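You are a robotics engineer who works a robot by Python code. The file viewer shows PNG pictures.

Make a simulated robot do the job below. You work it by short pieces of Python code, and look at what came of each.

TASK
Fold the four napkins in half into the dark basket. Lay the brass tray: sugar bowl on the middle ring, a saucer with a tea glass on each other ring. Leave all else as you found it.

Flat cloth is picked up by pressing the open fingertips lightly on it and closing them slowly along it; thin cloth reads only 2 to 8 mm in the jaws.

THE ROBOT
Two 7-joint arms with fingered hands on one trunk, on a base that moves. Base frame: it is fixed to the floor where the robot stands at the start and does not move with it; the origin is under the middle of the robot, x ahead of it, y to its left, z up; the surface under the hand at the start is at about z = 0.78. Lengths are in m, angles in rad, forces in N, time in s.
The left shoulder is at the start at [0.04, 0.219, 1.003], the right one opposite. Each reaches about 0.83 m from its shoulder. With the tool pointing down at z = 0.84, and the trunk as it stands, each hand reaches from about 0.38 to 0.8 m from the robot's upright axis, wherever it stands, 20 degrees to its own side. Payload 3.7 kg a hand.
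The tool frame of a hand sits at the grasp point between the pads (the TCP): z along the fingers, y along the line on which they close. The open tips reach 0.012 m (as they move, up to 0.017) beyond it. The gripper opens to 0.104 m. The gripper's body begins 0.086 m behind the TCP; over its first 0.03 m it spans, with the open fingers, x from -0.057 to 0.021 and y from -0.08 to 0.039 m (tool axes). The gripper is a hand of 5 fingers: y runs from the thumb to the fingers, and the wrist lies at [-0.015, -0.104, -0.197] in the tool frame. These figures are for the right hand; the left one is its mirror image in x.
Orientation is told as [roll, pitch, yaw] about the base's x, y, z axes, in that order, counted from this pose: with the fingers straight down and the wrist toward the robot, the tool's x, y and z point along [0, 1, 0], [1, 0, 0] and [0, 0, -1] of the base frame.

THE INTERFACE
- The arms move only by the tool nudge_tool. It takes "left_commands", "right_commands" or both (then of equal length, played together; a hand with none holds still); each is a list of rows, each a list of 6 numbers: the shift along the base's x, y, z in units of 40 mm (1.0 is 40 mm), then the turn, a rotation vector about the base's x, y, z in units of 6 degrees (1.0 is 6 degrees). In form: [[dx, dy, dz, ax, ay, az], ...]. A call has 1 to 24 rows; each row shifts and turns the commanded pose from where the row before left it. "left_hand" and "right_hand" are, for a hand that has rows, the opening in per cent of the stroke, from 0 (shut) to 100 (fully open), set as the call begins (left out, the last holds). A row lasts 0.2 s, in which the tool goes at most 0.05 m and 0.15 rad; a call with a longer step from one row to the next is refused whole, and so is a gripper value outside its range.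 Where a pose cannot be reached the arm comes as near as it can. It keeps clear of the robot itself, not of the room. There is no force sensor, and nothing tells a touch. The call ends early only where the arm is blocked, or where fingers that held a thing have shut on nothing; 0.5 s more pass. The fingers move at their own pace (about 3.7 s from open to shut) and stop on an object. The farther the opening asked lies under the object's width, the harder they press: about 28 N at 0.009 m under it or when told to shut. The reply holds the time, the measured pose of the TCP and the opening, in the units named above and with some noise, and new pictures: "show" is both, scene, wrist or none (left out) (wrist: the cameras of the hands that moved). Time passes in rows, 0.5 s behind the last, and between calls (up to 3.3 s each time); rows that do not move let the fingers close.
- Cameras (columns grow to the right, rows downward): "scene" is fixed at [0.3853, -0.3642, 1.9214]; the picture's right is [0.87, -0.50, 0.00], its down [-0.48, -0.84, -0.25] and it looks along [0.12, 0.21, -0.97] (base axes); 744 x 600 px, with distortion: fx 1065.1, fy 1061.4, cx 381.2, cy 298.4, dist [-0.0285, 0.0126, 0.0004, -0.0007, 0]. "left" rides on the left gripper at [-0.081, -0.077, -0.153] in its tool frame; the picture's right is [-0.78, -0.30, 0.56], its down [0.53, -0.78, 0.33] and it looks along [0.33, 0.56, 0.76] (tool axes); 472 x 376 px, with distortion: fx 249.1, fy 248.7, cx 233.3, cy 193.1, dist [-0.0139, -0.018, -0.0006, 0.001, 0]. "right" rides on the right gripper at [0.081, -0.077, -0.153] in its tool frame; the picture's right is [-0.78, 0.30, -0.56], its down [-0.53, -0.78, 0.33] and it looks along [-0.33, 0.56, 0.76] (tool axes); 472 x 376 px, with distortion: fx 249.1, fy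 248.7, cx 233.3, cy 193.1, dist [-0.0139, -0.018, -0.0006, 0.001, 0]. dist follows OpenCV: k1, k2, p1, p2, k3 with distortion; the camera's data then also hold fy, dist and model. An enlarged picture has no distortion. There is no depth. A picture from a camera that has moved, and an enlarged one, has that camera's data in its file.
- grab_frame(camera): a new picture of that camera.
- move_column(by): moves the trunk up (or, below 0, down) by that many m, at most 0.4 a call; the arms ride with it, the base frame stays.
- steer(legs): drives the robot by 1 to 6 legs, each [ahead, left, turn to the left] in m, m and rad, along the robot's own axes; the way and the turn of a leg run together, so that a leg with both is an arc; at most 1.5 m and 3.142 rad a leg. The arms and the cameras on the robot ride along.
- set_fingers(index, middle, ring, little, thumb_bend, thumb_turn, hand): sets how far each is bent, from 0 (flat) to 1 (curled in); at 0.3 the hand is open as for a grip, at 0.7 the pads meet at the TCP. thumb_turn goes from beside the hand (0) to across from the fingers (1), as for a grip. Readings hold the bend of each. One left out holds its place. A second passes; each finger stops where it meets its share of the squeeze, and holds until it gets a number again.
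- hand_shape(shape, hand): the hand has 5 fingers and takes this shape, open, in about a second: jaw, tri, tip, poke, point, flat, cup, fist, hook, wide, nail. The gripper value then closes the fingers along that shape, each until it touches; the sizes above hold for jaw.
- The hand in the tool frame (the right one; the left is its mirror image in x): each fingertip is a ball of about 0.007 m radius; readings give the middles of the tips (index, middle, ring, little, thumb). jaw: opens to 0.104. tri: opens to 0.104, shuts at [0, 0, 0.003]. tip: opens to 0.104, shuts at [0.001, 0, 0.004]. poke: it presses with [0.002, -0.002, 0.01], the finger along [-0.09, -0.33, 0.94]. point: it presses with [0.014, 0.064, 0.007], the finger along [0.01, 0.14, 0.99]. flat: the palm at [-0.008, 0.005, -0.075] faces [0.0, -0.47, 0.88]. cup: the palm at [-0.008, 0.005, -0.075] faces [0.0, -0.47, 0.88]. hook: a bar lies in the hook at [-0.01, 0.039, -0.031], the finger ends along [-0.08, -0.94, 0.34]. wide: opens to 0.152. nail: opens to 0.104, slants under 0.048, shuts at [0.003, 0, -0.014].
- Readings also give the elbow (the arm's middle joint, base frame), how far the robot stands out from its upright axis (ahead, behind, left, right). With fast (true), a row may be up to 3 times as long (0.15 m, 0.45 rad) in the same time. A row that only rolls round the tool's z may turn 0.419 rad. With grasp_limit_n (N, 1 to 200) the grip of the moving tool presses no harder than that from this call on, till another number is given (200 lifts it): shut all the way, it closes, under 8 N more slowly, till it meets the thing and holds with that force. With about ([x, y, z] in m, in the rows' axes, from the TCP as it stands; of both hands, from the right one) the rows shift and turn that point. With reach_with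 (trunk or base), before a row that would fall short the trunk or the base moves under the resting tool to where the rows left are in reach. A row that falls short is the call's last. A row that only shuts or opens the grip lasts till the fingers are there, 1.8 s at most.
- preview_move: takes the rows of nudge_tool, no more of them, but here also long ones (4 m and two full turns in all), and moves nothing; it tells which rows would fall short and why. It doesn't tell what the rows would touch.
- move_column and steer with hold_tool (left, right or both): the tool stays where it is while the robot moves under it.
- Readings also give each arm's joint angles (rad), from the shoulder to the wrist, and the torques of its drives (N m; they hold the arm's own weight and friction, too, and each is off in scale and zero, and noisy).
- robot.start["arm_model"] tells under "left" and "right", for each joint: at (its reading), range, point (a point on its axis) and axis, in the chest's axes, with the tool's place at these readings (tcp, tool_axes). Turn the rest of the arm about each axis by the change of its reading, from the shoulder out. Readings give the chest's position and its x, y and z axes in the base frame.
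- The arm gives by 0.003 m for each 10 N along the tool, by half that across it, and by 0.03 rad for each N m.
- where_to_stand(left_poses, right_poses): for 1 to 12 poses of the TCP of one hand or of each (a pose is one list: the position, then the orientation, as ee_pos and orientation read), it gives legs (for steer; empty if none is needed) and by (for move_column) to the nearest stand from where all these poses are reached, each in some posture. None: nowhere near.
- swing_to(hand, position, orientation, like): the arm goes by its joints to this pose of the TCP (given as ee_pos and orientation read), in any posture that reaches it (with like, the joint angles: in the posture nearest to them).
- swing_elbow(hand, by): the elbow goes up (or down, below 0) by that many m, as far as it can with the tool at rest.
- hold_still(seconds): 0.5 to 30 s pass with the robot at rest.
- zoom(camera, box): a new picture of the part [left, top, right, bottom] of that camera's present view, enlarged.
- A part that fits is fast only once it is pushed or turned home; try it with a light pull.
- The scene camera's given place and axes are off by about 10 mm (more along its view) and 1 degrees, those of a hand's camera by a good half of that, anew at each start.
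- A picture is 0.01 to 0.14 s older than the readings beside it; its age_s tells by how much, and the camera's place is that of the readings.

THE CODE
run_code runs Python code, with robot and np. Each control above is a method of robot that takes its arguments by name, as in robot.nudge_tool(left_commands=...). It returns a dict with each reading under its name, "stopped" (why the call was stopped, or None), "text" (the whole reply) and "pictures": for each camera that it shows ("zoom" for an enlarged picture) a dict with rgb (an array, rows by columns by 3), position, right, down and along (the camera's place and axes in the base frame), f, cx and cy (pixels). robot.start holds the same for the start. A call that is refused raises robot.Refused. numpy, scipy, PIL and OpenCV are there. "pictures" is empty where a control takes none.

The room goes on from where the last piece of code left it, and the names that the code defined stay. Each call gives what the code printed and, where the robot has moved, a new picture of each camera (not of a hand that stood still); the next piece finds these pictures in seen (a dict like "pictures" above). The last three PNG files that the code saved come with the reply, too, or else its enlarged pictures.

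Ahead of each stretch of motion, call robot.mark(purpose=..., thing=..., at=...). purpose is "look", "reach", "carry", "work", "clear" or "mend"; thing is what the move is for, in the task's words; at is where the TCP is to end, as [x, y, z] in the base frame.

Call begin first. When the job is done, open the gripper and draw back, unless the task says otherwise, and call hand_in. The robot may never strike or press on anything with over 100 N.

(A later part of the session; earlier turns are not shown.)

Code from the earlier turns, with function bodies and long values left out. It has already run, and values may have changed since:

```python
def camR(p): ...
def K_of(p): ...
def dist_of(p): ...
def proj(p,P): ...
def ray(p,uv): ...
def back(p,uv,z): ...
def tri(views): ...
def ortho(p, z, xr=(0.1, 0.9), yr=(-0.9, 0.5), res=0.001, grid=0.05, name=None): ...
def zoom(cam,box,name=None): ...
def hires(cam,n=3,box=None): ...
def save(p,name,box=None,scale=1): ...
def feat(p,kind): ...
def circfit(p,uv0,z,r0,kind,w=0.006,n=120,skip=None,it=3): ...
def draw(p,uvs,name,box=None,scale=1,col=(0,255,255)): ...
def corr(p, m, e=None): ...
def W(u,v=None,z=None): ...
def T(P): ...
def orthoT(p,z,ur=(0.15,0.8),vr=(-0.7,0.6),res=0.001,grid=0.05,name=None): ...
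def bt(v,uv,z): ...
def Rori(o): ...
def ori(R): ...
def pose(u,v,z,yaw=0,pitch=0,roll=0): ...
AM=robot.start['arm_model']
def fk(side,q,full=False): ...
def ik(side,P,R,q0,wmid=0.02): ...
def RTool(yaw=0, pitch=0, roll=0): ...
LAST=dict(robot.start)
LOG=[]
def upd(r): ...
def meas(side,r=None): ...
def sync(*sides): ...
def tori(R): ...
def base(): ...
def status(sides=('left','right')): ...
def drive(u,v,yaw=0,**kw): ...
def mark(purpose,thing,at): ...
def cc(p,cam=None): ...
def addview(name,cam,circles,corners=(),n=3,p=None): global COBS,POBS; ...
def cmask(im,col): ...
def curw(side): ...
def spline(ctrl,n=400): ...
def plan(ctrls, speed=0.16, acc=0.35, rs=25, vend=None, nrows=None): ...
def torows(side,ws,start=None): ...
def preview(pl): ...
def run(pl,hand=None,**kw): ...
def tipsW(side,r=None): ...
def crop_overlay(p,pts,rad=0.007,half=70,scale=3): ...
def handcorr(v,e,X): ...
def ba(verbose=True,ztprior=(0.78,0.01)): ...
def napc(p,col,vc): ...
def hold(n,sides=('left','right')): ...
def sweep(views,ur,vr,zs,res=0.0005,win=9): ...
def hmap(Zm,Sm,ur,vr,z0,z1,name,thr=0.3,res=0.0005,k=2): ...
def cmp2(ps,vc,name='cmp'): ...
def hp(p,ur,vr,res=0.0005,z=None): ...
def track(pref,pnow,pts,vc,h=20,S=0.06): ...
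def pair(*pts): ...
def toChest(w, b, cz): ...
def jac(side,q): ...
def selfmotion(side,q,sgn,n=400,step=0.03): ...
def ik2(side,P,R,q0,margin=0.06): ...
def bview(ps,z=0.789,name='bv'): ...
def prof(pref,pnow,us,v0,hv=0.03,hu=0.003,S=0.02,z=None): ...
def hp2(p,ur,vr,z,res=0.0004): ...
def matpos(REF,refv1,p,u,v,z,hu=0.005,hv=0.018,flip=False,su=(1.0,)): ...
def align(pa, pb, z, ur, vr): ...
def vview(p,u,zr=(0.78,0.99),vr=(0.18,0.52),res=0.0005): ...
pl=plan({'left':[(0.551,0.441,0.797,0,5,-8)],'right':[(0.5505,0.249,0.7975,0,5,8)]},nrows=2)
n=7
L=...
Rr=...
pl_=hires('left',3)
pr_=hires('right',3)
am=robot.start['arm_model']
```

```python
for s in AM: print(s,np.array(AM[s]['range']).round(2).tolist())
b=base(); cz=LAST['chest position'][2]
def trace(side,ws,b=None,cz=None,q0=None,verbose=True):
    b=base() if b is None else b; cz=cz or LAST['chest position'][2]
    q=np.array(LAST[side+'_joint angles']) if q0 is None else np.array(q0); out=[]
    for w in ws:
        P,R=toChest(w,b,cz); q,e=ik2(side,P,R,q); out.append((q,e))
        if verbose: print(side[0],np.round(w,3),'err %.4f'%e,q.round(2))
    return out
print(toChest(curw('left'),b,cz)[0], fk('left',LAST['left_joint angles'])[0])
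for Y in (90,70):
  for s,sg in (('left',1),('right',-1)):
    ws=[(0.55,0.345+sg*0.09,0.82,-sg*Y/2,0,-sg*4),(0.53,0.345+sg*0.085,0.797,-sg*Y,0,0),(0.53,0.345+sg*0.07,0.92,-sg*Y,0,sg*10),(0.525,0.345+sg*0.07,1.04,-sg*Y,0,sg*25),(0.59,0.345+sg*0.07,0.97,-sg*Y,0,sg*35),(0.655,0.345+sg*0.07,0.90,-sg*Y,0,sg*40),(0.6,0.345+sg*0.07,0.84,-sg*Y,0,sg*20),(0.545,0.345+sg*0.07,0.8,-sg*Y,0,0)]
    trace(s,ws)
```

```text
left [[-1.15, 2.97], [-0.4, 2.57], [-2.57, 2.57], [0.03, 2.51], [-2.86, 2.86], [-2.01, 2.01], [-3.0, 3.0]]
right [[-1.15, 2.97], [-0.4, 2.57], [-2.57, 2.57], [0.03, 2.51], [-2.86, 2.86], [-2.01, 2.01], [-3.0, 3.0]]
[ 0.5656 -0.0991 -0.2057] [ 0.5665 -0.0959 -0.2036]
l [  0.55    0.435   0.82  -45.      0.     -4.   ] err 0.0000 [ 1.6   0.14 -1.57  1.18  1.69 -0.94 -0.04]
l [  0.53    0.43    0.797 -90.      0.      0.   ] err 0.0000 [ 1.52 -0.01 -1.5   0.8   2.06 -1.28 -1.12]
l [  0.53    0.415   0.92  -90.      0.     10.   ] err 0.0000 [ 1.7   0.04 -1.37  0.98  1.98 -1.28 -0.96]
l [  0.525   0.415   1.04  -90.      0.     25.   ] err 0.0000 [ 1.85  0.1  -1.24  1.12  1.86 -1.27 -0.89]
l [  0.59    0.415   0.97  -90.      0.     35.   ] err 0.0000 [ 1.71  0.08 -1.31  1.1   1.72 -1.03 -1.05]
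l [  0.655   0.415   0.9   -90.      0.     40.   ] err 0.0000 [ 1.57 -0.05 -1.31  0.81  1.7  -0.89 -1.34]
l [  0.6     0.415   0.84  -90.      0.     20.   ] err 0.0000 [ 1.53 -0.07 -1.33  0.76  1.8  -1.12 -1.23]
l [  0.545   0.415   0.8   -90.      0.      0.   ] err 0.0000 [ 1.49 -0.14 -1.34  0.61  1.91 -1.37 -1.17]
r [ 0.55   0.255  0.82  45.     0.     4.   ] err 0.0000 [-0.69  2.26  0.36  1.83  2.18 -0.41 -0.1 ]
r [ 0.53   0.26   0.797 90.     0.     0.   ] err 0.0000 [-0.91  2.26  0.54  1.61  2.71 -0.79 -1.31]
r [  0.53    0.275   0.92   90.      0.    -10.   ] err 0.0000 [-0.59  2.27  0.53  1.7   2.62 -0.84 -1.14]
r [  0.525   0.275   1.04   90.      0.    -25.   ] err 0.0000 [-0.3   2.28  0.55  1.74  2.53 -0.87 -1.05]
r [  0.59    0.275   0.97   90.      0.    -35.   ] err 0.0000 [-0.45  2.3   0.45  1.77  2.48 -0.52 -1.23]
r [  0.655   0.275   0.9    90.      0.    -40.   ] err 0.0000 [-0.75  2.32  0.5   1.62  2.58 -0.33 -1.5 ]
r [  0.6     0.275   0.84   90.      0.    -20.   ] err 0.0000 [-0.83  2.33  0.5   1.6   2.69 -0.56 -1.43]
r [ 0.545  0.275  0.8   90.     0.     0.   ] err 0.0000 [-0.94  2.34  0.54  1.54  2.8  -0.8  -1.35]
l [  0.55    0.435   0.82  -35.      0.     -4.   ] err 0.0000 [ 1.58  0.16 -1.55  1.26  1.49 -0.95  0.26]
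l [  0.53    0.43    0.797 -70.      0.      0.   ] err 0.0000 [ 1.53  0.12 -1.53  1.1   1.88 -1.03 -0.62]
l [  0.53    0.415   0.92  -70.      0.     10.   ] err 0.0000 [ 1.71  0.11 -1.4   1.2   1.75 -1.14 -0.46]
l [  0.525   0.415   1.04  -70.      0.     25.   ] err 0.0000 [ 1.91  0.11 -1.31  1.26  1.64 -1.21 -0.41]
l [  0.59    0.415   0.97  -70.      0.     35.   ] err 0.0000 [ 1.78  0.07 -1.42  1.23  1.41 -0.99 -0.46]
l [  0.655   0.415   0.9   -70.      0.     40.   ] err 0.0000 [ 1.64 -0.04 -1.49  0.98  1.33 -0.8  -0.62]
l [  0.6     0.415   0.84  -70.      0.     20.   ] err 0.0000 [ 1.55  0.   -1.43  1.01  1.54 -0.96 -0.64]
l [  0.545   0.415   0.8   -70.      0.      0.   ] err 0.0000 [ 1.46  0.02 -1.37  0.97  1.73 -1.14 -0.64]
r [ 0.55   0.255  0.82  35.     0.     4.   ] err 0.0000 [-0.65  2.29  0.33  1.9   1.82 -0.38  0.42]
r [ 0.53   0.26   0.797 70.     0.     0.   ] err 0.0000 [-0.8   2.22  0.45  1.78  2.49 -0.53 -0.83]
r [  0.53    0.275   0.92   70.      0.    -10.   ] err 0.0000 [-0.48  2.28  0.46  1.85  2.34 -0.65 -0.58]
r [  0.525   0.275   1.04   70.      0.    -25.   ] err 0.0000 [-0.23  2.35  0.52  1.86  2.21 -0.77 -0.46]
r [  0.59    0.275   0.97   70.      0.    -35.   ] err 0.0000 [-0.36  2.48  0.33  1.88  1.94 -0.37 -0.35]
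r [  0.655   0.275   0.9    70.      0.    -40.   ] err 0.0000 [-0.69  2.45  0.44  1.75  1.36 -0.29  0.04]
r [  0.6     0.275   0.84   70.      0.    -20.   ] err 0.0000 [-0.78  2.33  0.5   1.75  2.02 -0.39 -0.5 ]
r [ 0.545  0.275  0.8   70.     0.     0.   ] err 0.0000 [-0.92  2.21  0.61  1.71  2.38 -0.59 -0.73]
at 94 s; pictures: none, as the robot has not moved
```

```python
mark('mend','yellow napkin',(0.535,0.345,0.815))
pl=plan({'left':[(0.567,0.441,0.812,0,2,-8),(0.560,0.438,0.825,-15,1,-6),(0.545,0.43,0.825,-70,0,0),(0.535,0.428,0.818,-85,0,0)],
         'right':[(0.569,0.249,0.812,0,2,8),(0.565,0.252,0.825,15,1,6),(0.553,0.26,0.825,70,0,0),(0.548,0.262,0.818,85,0,0)]},speed=0.08,acc=0.2,rs=33)
r=preview(pl)
```

```text
preview rows 16 : every row is in reach
left fingertips at the last pose, as now bent (base frame): [[0.621, 0.254, 0.812], [0.635, 0.281, 0.863], [0.65, 0.281, 0.871], [0.662, 0.28, 0.877], [0.629, 0.305, 0.813]]
right fingertips at the last pose, as now bent (base frame): [[0.604, 0.138, 0.812], [0.603, 0.108, 0.863], [0.617, 0.1, 0.871], [0.627, 0.096, 0.878], [0.588, 0.094, 0.813]]
at 94 s; pictures: scene
```

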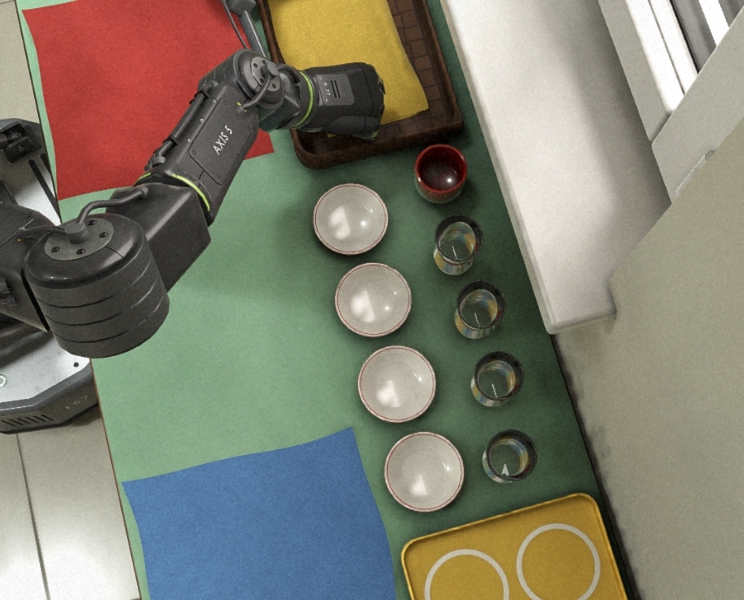

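```python
r=run(pl); status()
print(T(tipsW('left')).round(4)[[0,4]]); print(T(tipsW('right')).round(4)[[0,4]])
pl_=hires('left',3); pr_=hires('right',3)
save(pl_,'L'); save(pr_,'R')
bview([pl_,pr_],0.7875)
```

```text
t 97.9 stopped None base [-0.0038  0.3793 16.097 ] chest z 1.0023
  left [0.5348 0.4262 0.8162] ypr [-85.1  -0.1  -0.4] open 0.0372 meas-cmd mm [-0.2 -1.8 -1.8] 
     q [1.466, 0.0, -1.274, 0.866, 1.819, -1.342, -0.953] tau [19.24, -1.37, 4.69, 1.79, 0.72, 0.24, 0.01] elbow [0.28 0.67 0.98]
  right [0.5476 0.2613 0.8164] ypr [84.9 -0.2  0.3] open 0.0367 meas-cmd mm [-0.4 -0.7 -1.6] 
     q [-1.045, 2.166, 0.85, 1.576, 2.419, -0.888, -1.011] tau [16.71, 2.76, 6.36, -1.34, 0.53, 0.43, 0.04] elbow [ 0.33 -0.02  1.09]
[[0.5374 0.4013 0.8122]
 [0.5323 0.4522 0.8134]]
[[0.5496 0.2859 0.8121]
 [0.545  0.2354 0.8138]]
at 98 s; pictures: scene, right, left, L.png, R.png, bv.png
```

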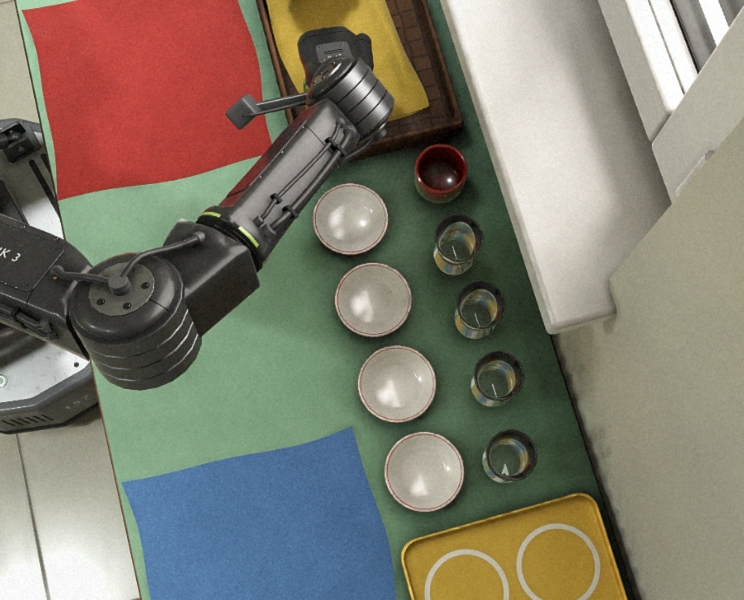

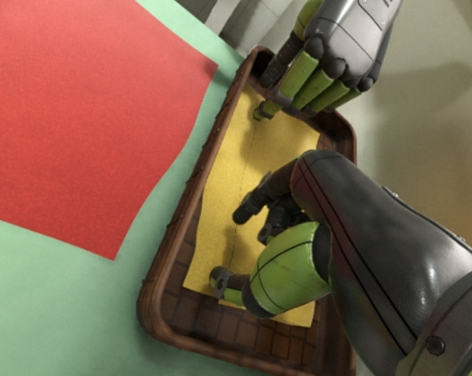

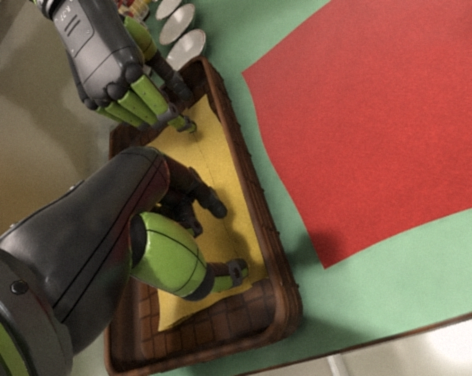

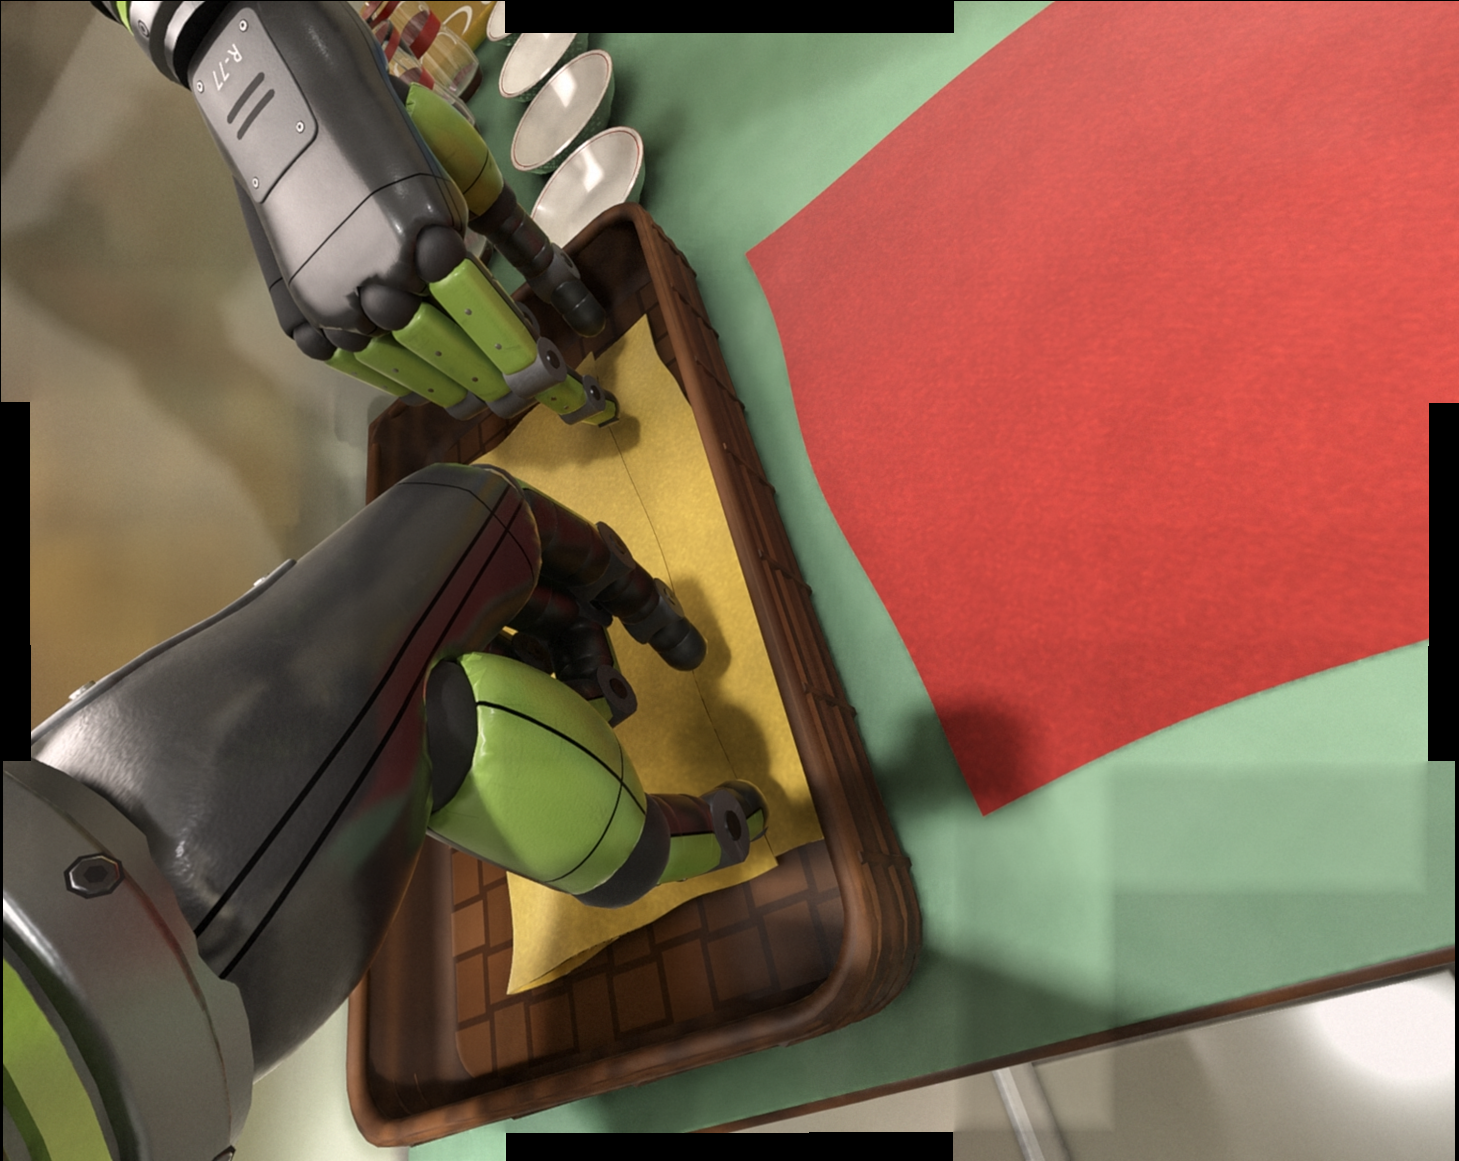

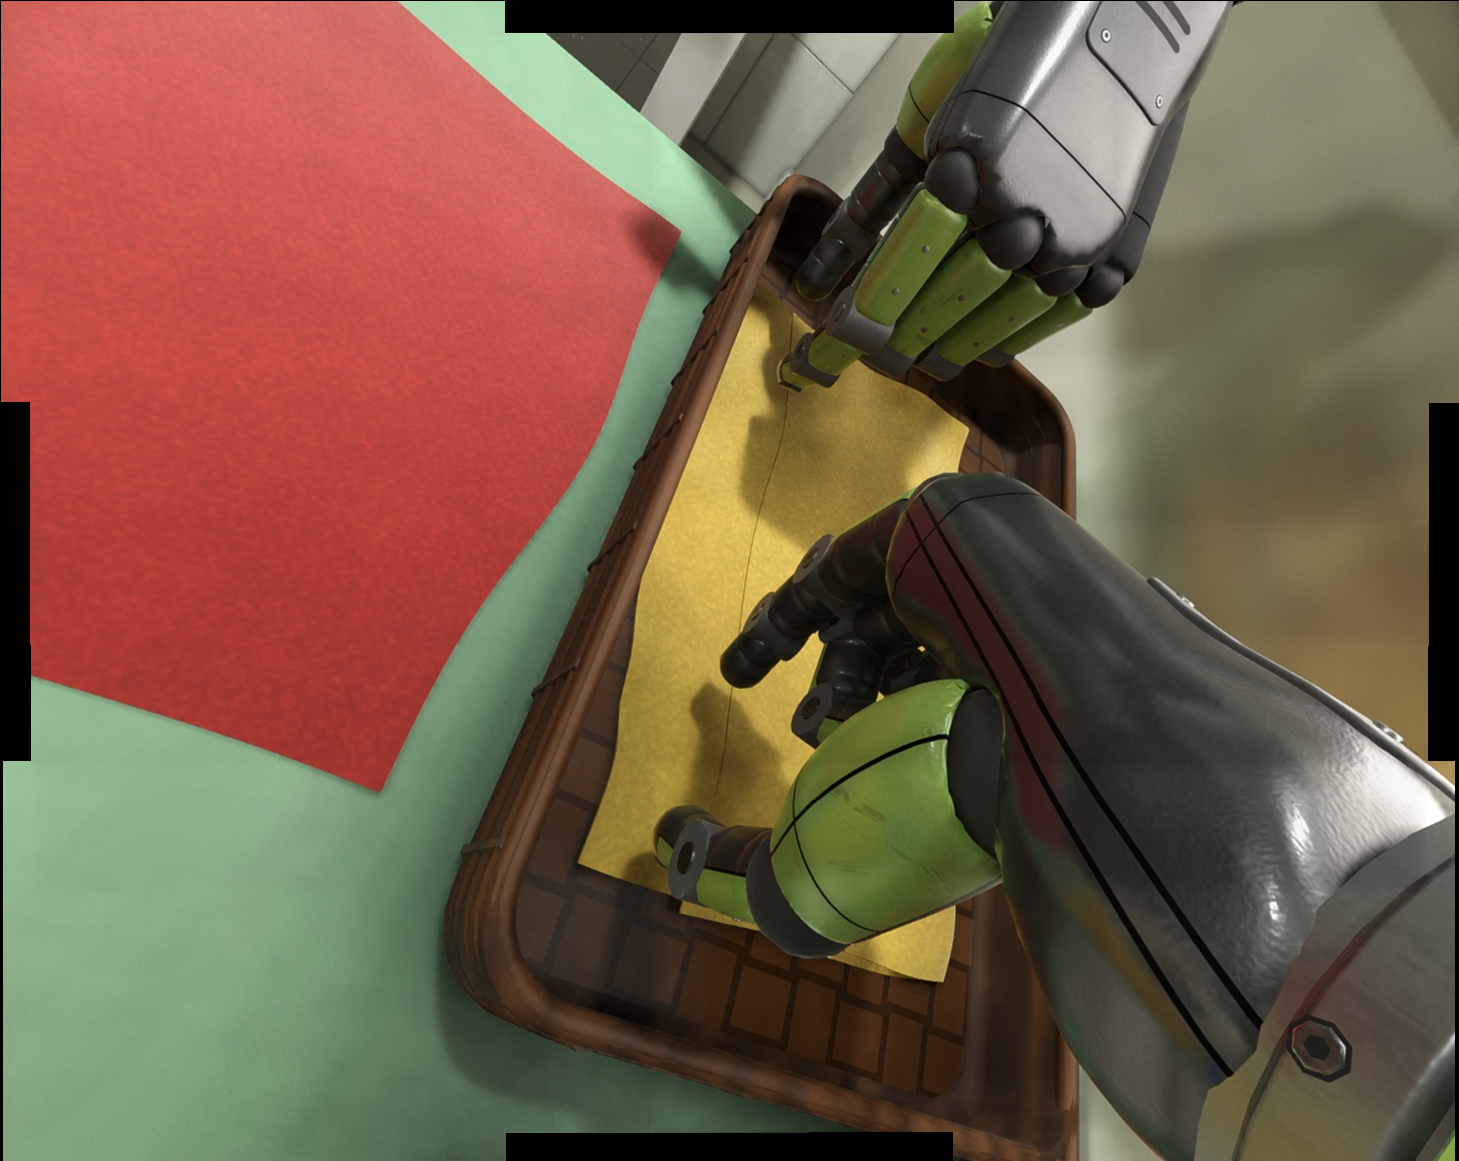

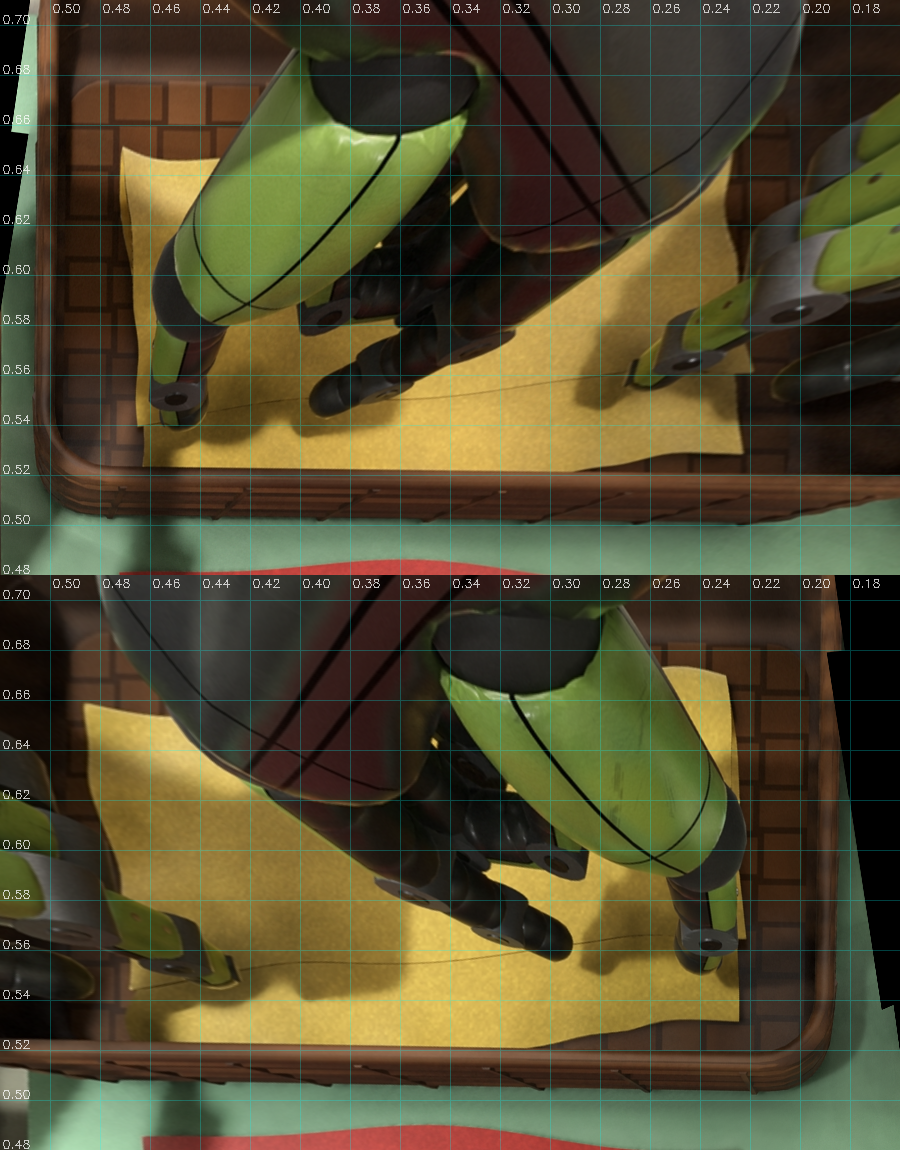

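```python
pl=plan({'left':[(0.527,0.4295,0.812,-84,1.5,-3),(0.5265,0.4295,0.7985,-83,1.5,-3)],
         'right':[(0.541,0.261,0.812,89,1.5,0),(0.540,0.2605,0.7985,91,1.5,0)]},speed=0.04,acc=0.1,rs=20)
r=run(pl); status()
print(T(tipsW('left')).round(4)[[0,4]]); print(T(tipsW('right')).round(4)[[0,4]])
zoom('left',[170,170,310,310],'zl'); zoom('right',[160,175,300,315],'zr')
```

```text
t 99.4 stopped None base [-0.0038  0.3793 16.097 ] chest z 1.0019
  left [0.5264 0.4281 0.7974] ypr [-83.1   1.2  -3.1] open 0.0372 meas-cmd mm [-0.1 -1.4 -1.1] 
     q [1.419, 0.024, -1.271, 0.897, 1.82, -1.323, -0.918] tau [18.38, -1.51, 4.22, 1.8, 0.71, 0.25, 0.02] elbow [0.28 0.68 0.96]
  right [0.5395 0.2594 0.7983] ypr [90.9  1.   0.3] open 0.0372 meas-cmd mm [-0.5 -1.1 -0.2] 
     q [-1.073, 2.173, 0.815, 1.559, 2.508, -0.899, -1.189] tau [16.98, 3.07, 5.39, -1.36, 0.4, 0.4, 0.01] elbow [ 0.33 -0.02  1.08]
[[0.5297 0.4031 0.794 ]
 [0.523  0.4539 0.794 ]]
[[0.5389 0.2841 0.7945]
 [0.5396 0.2334 0.7952]]
at 99 s; pictures: scene, right, left, zl.png, zr.png
```

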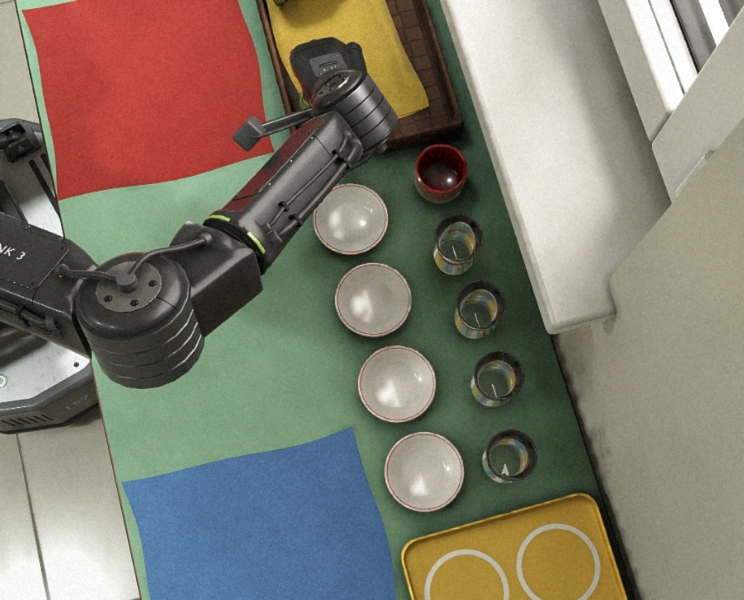

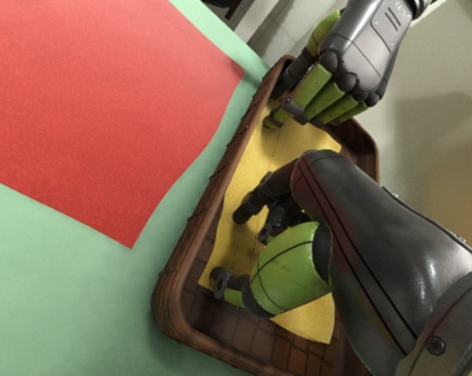

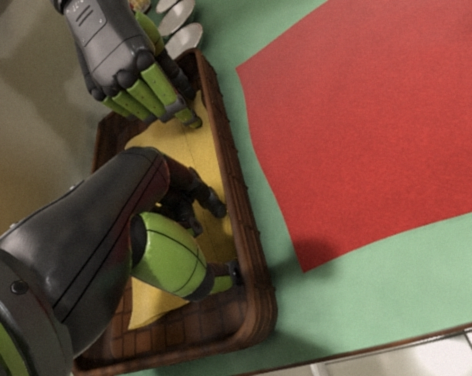

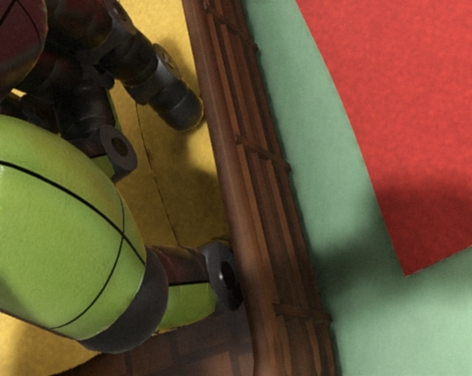

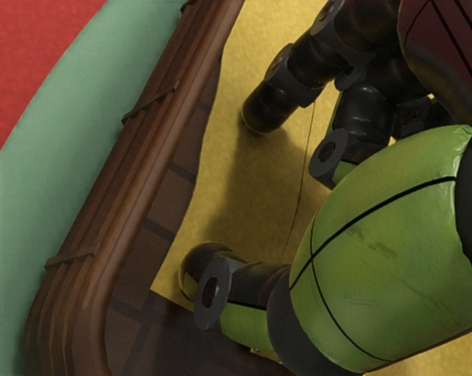

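```python
n=11
a=curw('left'); b_=curw('right')
L=np.array([a+[0.002*i/n,-0.016*i/n,-0.001*min(1,i),0,0,0] for i in range(1,n+1)])
Rr=np.array([b_+[0,0.016*i/n,0,0,0,0] for i in range(1,n+1)])
r=run({'left':L,'right':Rr},hand=0,grasp_limit_n=7); status()
print(T(tipsW('left')).round(4)[[0,4]]); print(T(tipsW('right')).round(4)[[0,4]])
pl_=hires('left',3,[100,60,360,340]); pr_=hires('right',3,[110,60,370,340])
save(pl_,'L'); save(pr_,'R')
```

```text
t 102.1 stopped None base [-0.0038  0.3793 16.097 ] chest z 1.002
  left [0.5287 0.4112 0.7971] ypr [-83.1   1.3  -3.1] open 0.0 meas-cmd mm [ 0.2 -2.3 -0.4] 
     q [1.422, -0.023, -1.269, 0.853, 1.812, -1.316, -0.916] tau [17.11, -1.36, 3.65, 2.04, 0.58, 0.35, 0.06] elbow [0.28 0.66 0.96]
  right [0.5397 0.2747 0.7991] ypr [90.9  0.9  0.2] open 0.0 meas-cmd mm [-0.3 -1.8  0.6] 
     q [-1.082, 2.21, 0.822, 1.56, 2.513, -0.874, -1.164] tau [14.4, 3.31, 4.85, -1.25, 0.41, 0.26, -0.02] elbow [ 0.34 -0.01  1.09]
[[0.5287 0.4036 0.7922]
 [0.5277 0.4178 0.7931]]
[[0.538  0.2788 0.7953]
 [0.5391 0.2655 0.7955]]
at 102 s; pictures: scene, right, left, L.png, R.png
```

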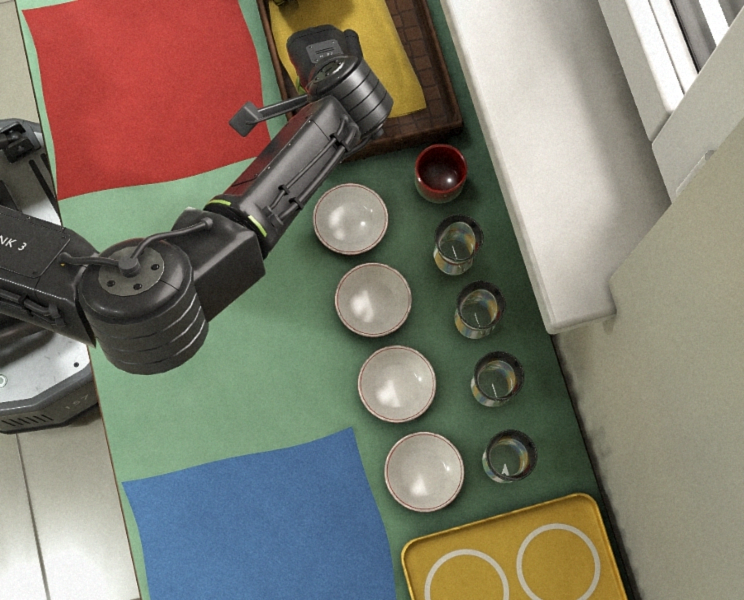

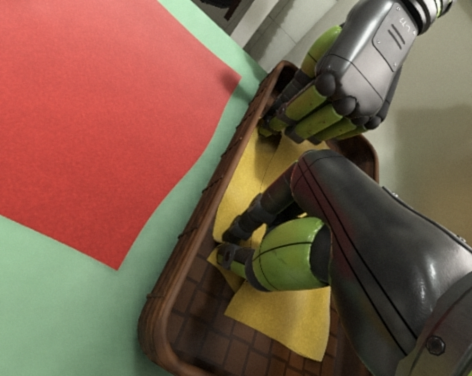

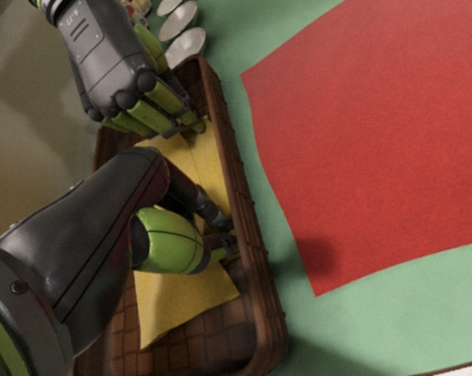

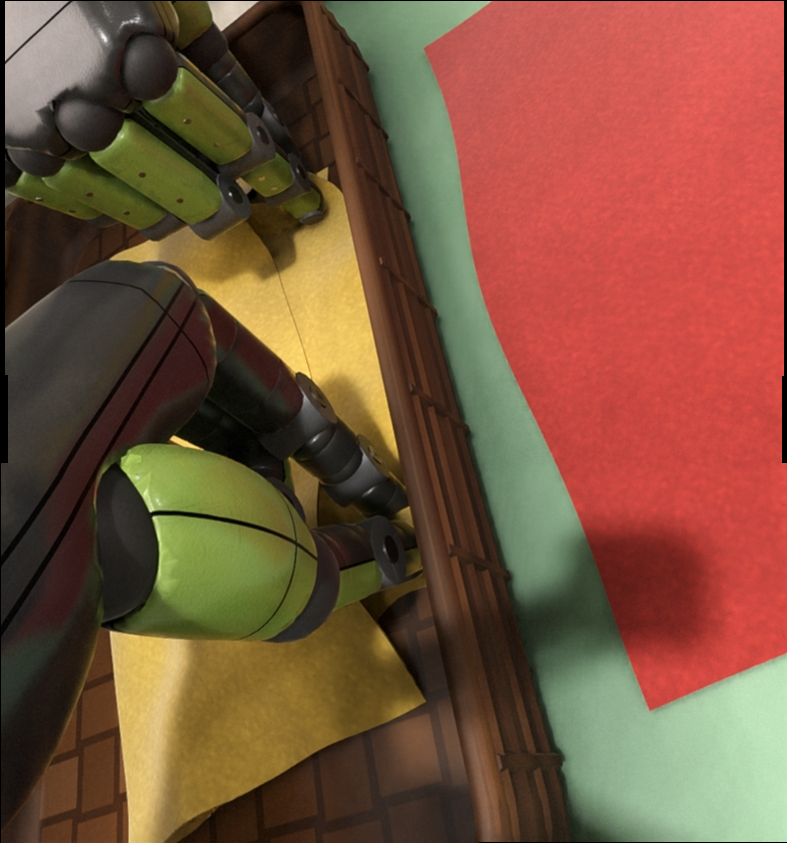

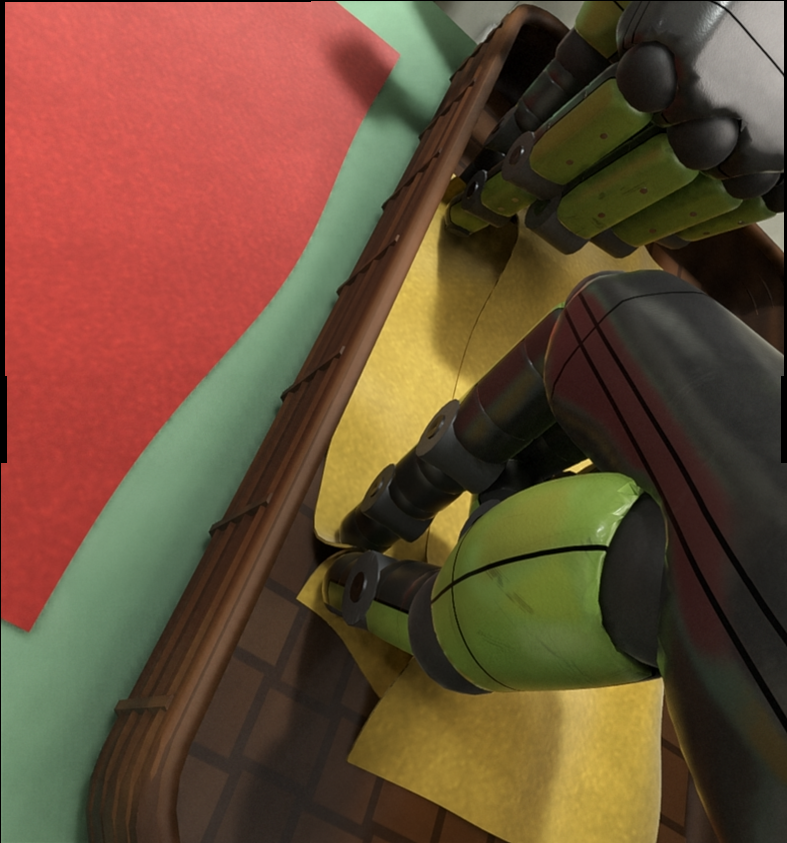

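```python
a=curw('left'); b_=curw('right')
pl1={'left':np.array([a+[0,0,0.001*i,0,0,0] for i in (1,2,3)]),'right':np.array([b_+[0,0,0.001*i,0,0,0] for i in (1,2,3)])}
r=run(pl1,hand=0,grasp_limit_n=14)
if not r['stopped']:
    pl=plan({'left':[(0.531,0.412,0.83,-85,1,0),(0.533,0.410,0.90,-88,0,6)],
         'right':[(0.538,0.277,0.83,90,1,0),(0.535,0.278,0.90,88,0,-6)]},speed=0.08,acc=0.15,rs=20)
    r=run(pl)
status()
print(T(tipsW('left')).round(4)[[0,4]]); print(T(tipsW('right')).round(4)[[0,4]])
pl_=hires('left',3); pr_=hires('right',3)
save(pl_,'L'); save(pr_,'R')
```

```text
t 105.7 stopped None base [-0.0038  0.3793 16.097 ] chest z 1.0015
  left [0.5336 0.4084 0.8989] ypr [-87.8  -0.1   5.9] open 0.0 meas-cmd mm [ 0.6 -1.6 -1.1] 
     q [1.6, -0.014, -1.227, 0.923, 1.824, -1.375, -0.911] tau [18.24, 0.6, 4.88, 1.29, 0.61, 0.52, 0.06] elbow [0.28 0.66 1.02]
  right [0.535  0.2769 0.8981] ypr [87.7 -0.2 -5.9] open 0.0 meas-cmd mm [-0.  -1.1 -1.9] 
     q [-0.799, 2.189, 0.801, 1.667, 2.416, -0.929, -0.941] tau [16.79, 3.69, 6.2, -2.22, 0.33, 0.68, 0.13] elbow [ 0.31 -0.02  1.13]
[[0.5324 0.4009 0.8931]
 [0.5339 0.4152 0.8951]]
[[0.5352 0.2816 0.8941]
 [0.5366 0.2683 0.8947]]
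at 106 s; pictures: scene, right, left, L.png, R.png
```

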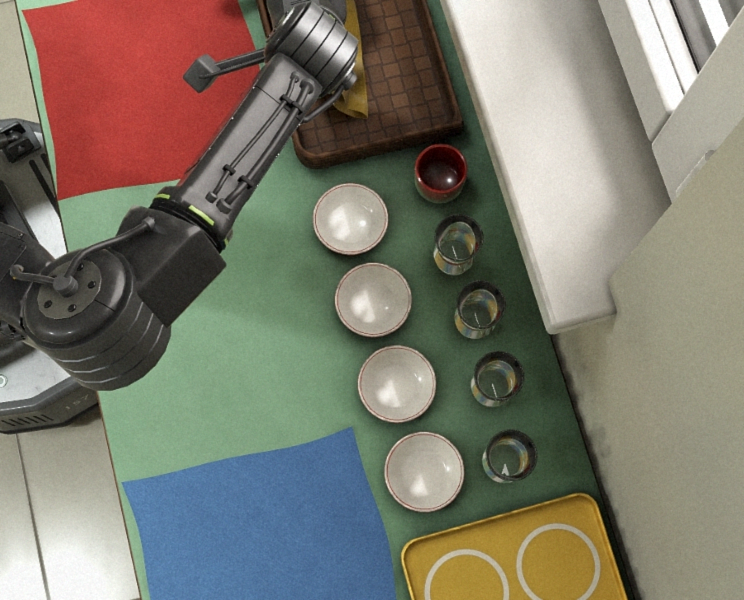

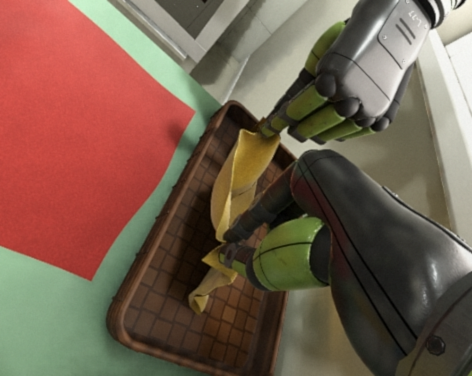

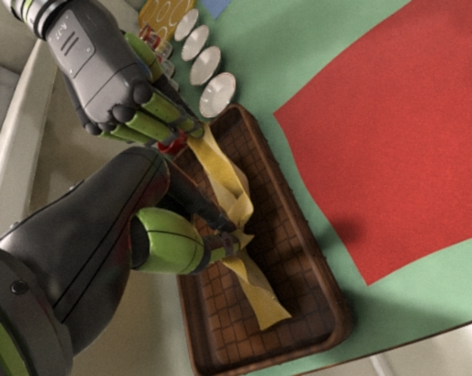

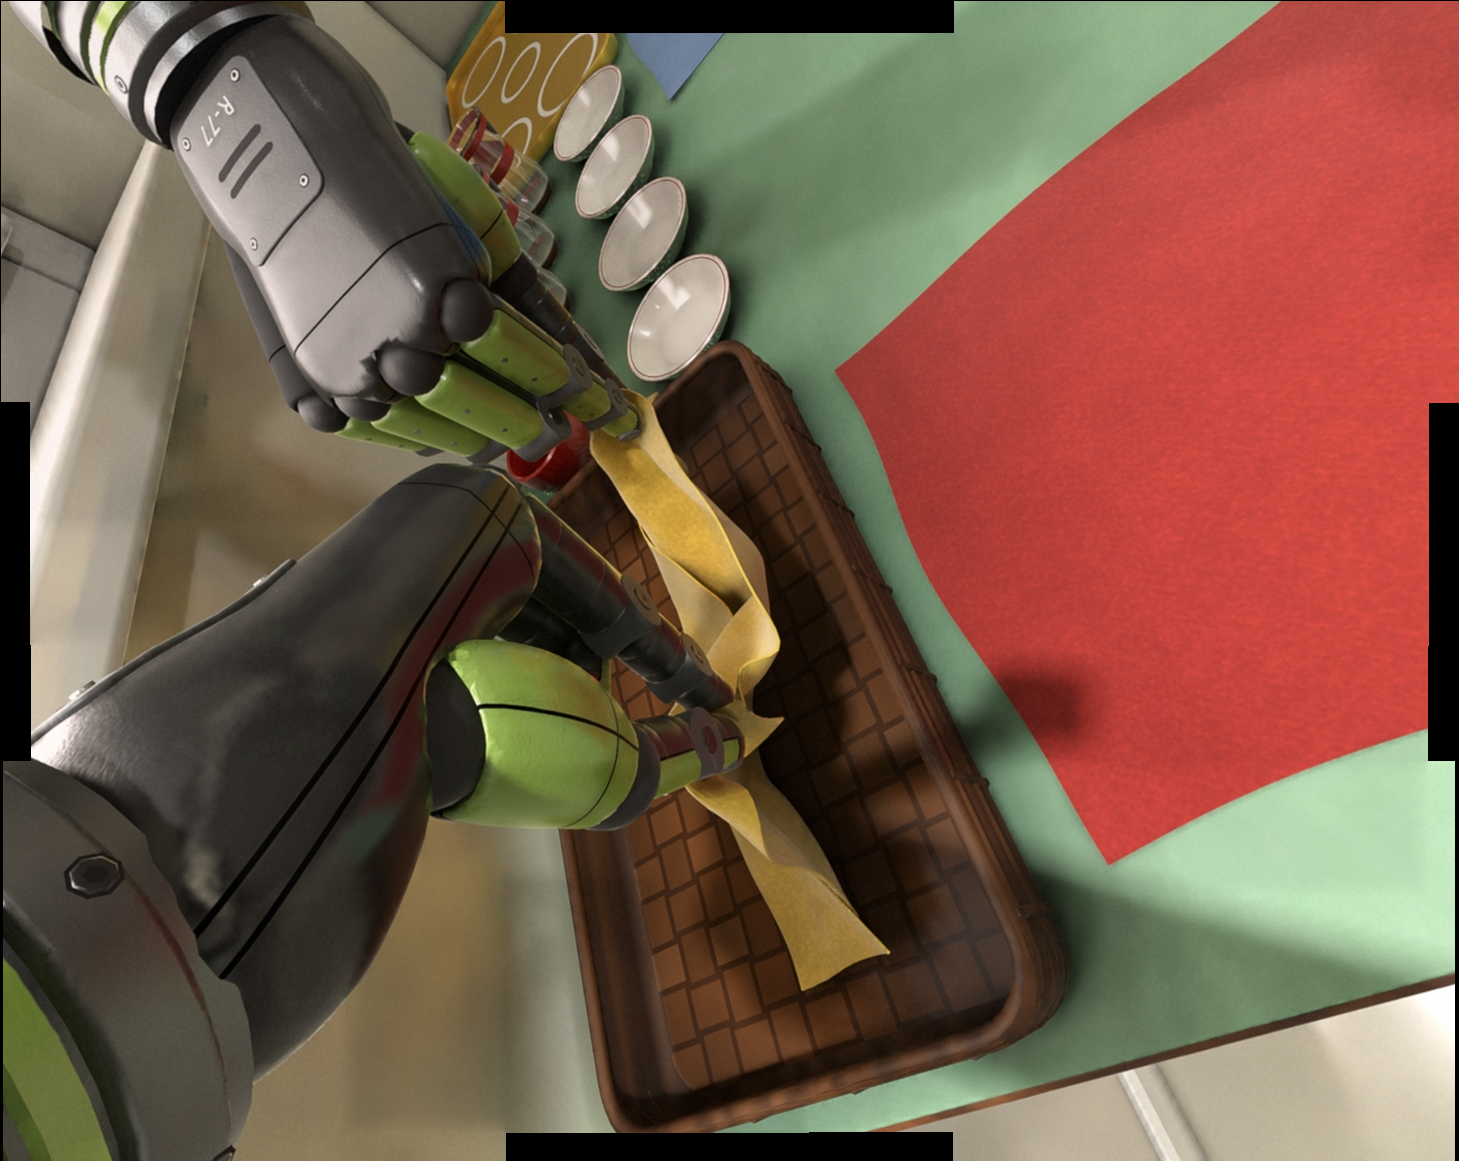

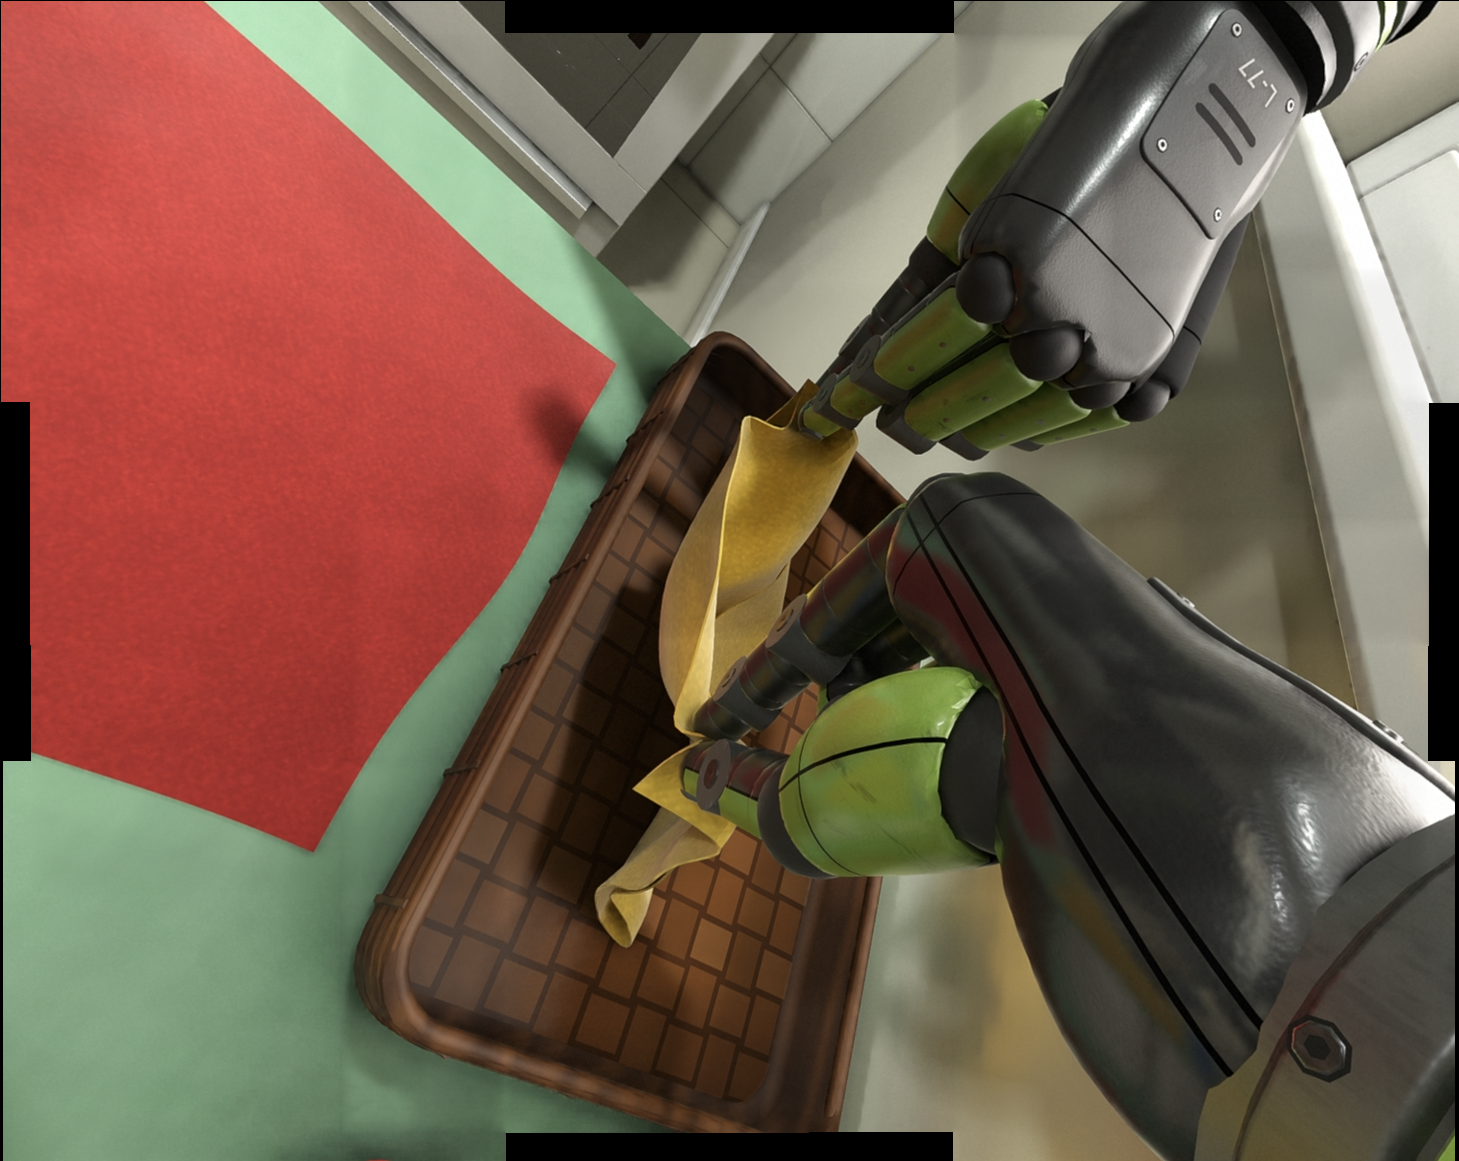

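```python
pl=plan({'left':[(0.535,0.410,0.98,-88,0,10),(0.535,0.410,1.055,-88,0,14)],
         'right':[(0.535,0.278,0.98,88,0,-10),(0.535,0.278,1.055,88,0,-14)]},speed=0.12,acc=0.15,rs=20)
r=run(pl)
status()
print(T(tipsW('left')).round(4)[[0,4]]); print(T(tipsW('right')).round(4)[[0,4]])
pl_=hires('left',3); pr_=hires('right',3)
save(pl_,'L'); save(pr_,'R')
```

```text
t 108.7 stopped None base [-0.0038  0.3793 16.097 ] chest z 1.0023
  left [0.5357 0.4075 1.0539] ypr [-87.8  -0.2  13.6] open 0.0 meas-cmd mm [ 0.7 -2.5 -1.1] 
     q [1.984, -0.07, -1.393, 0.703, 2.142, -1.417, -0.991] tau [16.93, 2.52, 3.56, -0.7, 0.6, 0.63, 0.06] elbow [0.26 0.64 1.13]
  right [0.5346 0.2769 1.0536] ypr [ 87.8  -0.3 -13.9] open 0.0 meas-cmd mm [-0.4 -1.1 -1.4] 
     q [-0.564, 2.278, 0.899, 1.506, 2.456, -1.169, -0.881] tau [15.48, 4.34, 5.29, -3.82, 0.29, 0.77, 0.14] elbow [ 0.28 -0.01  1.18]
[[0.5353 0.4001 1.0479]
 [0.5364 0.4143 1.0503]]
[[0.5353 0.2815 1.0496]
 [0.5367 0.2683 1.0505]]
at 112 s; pictures: scene, right, left, L.png, R.png
```

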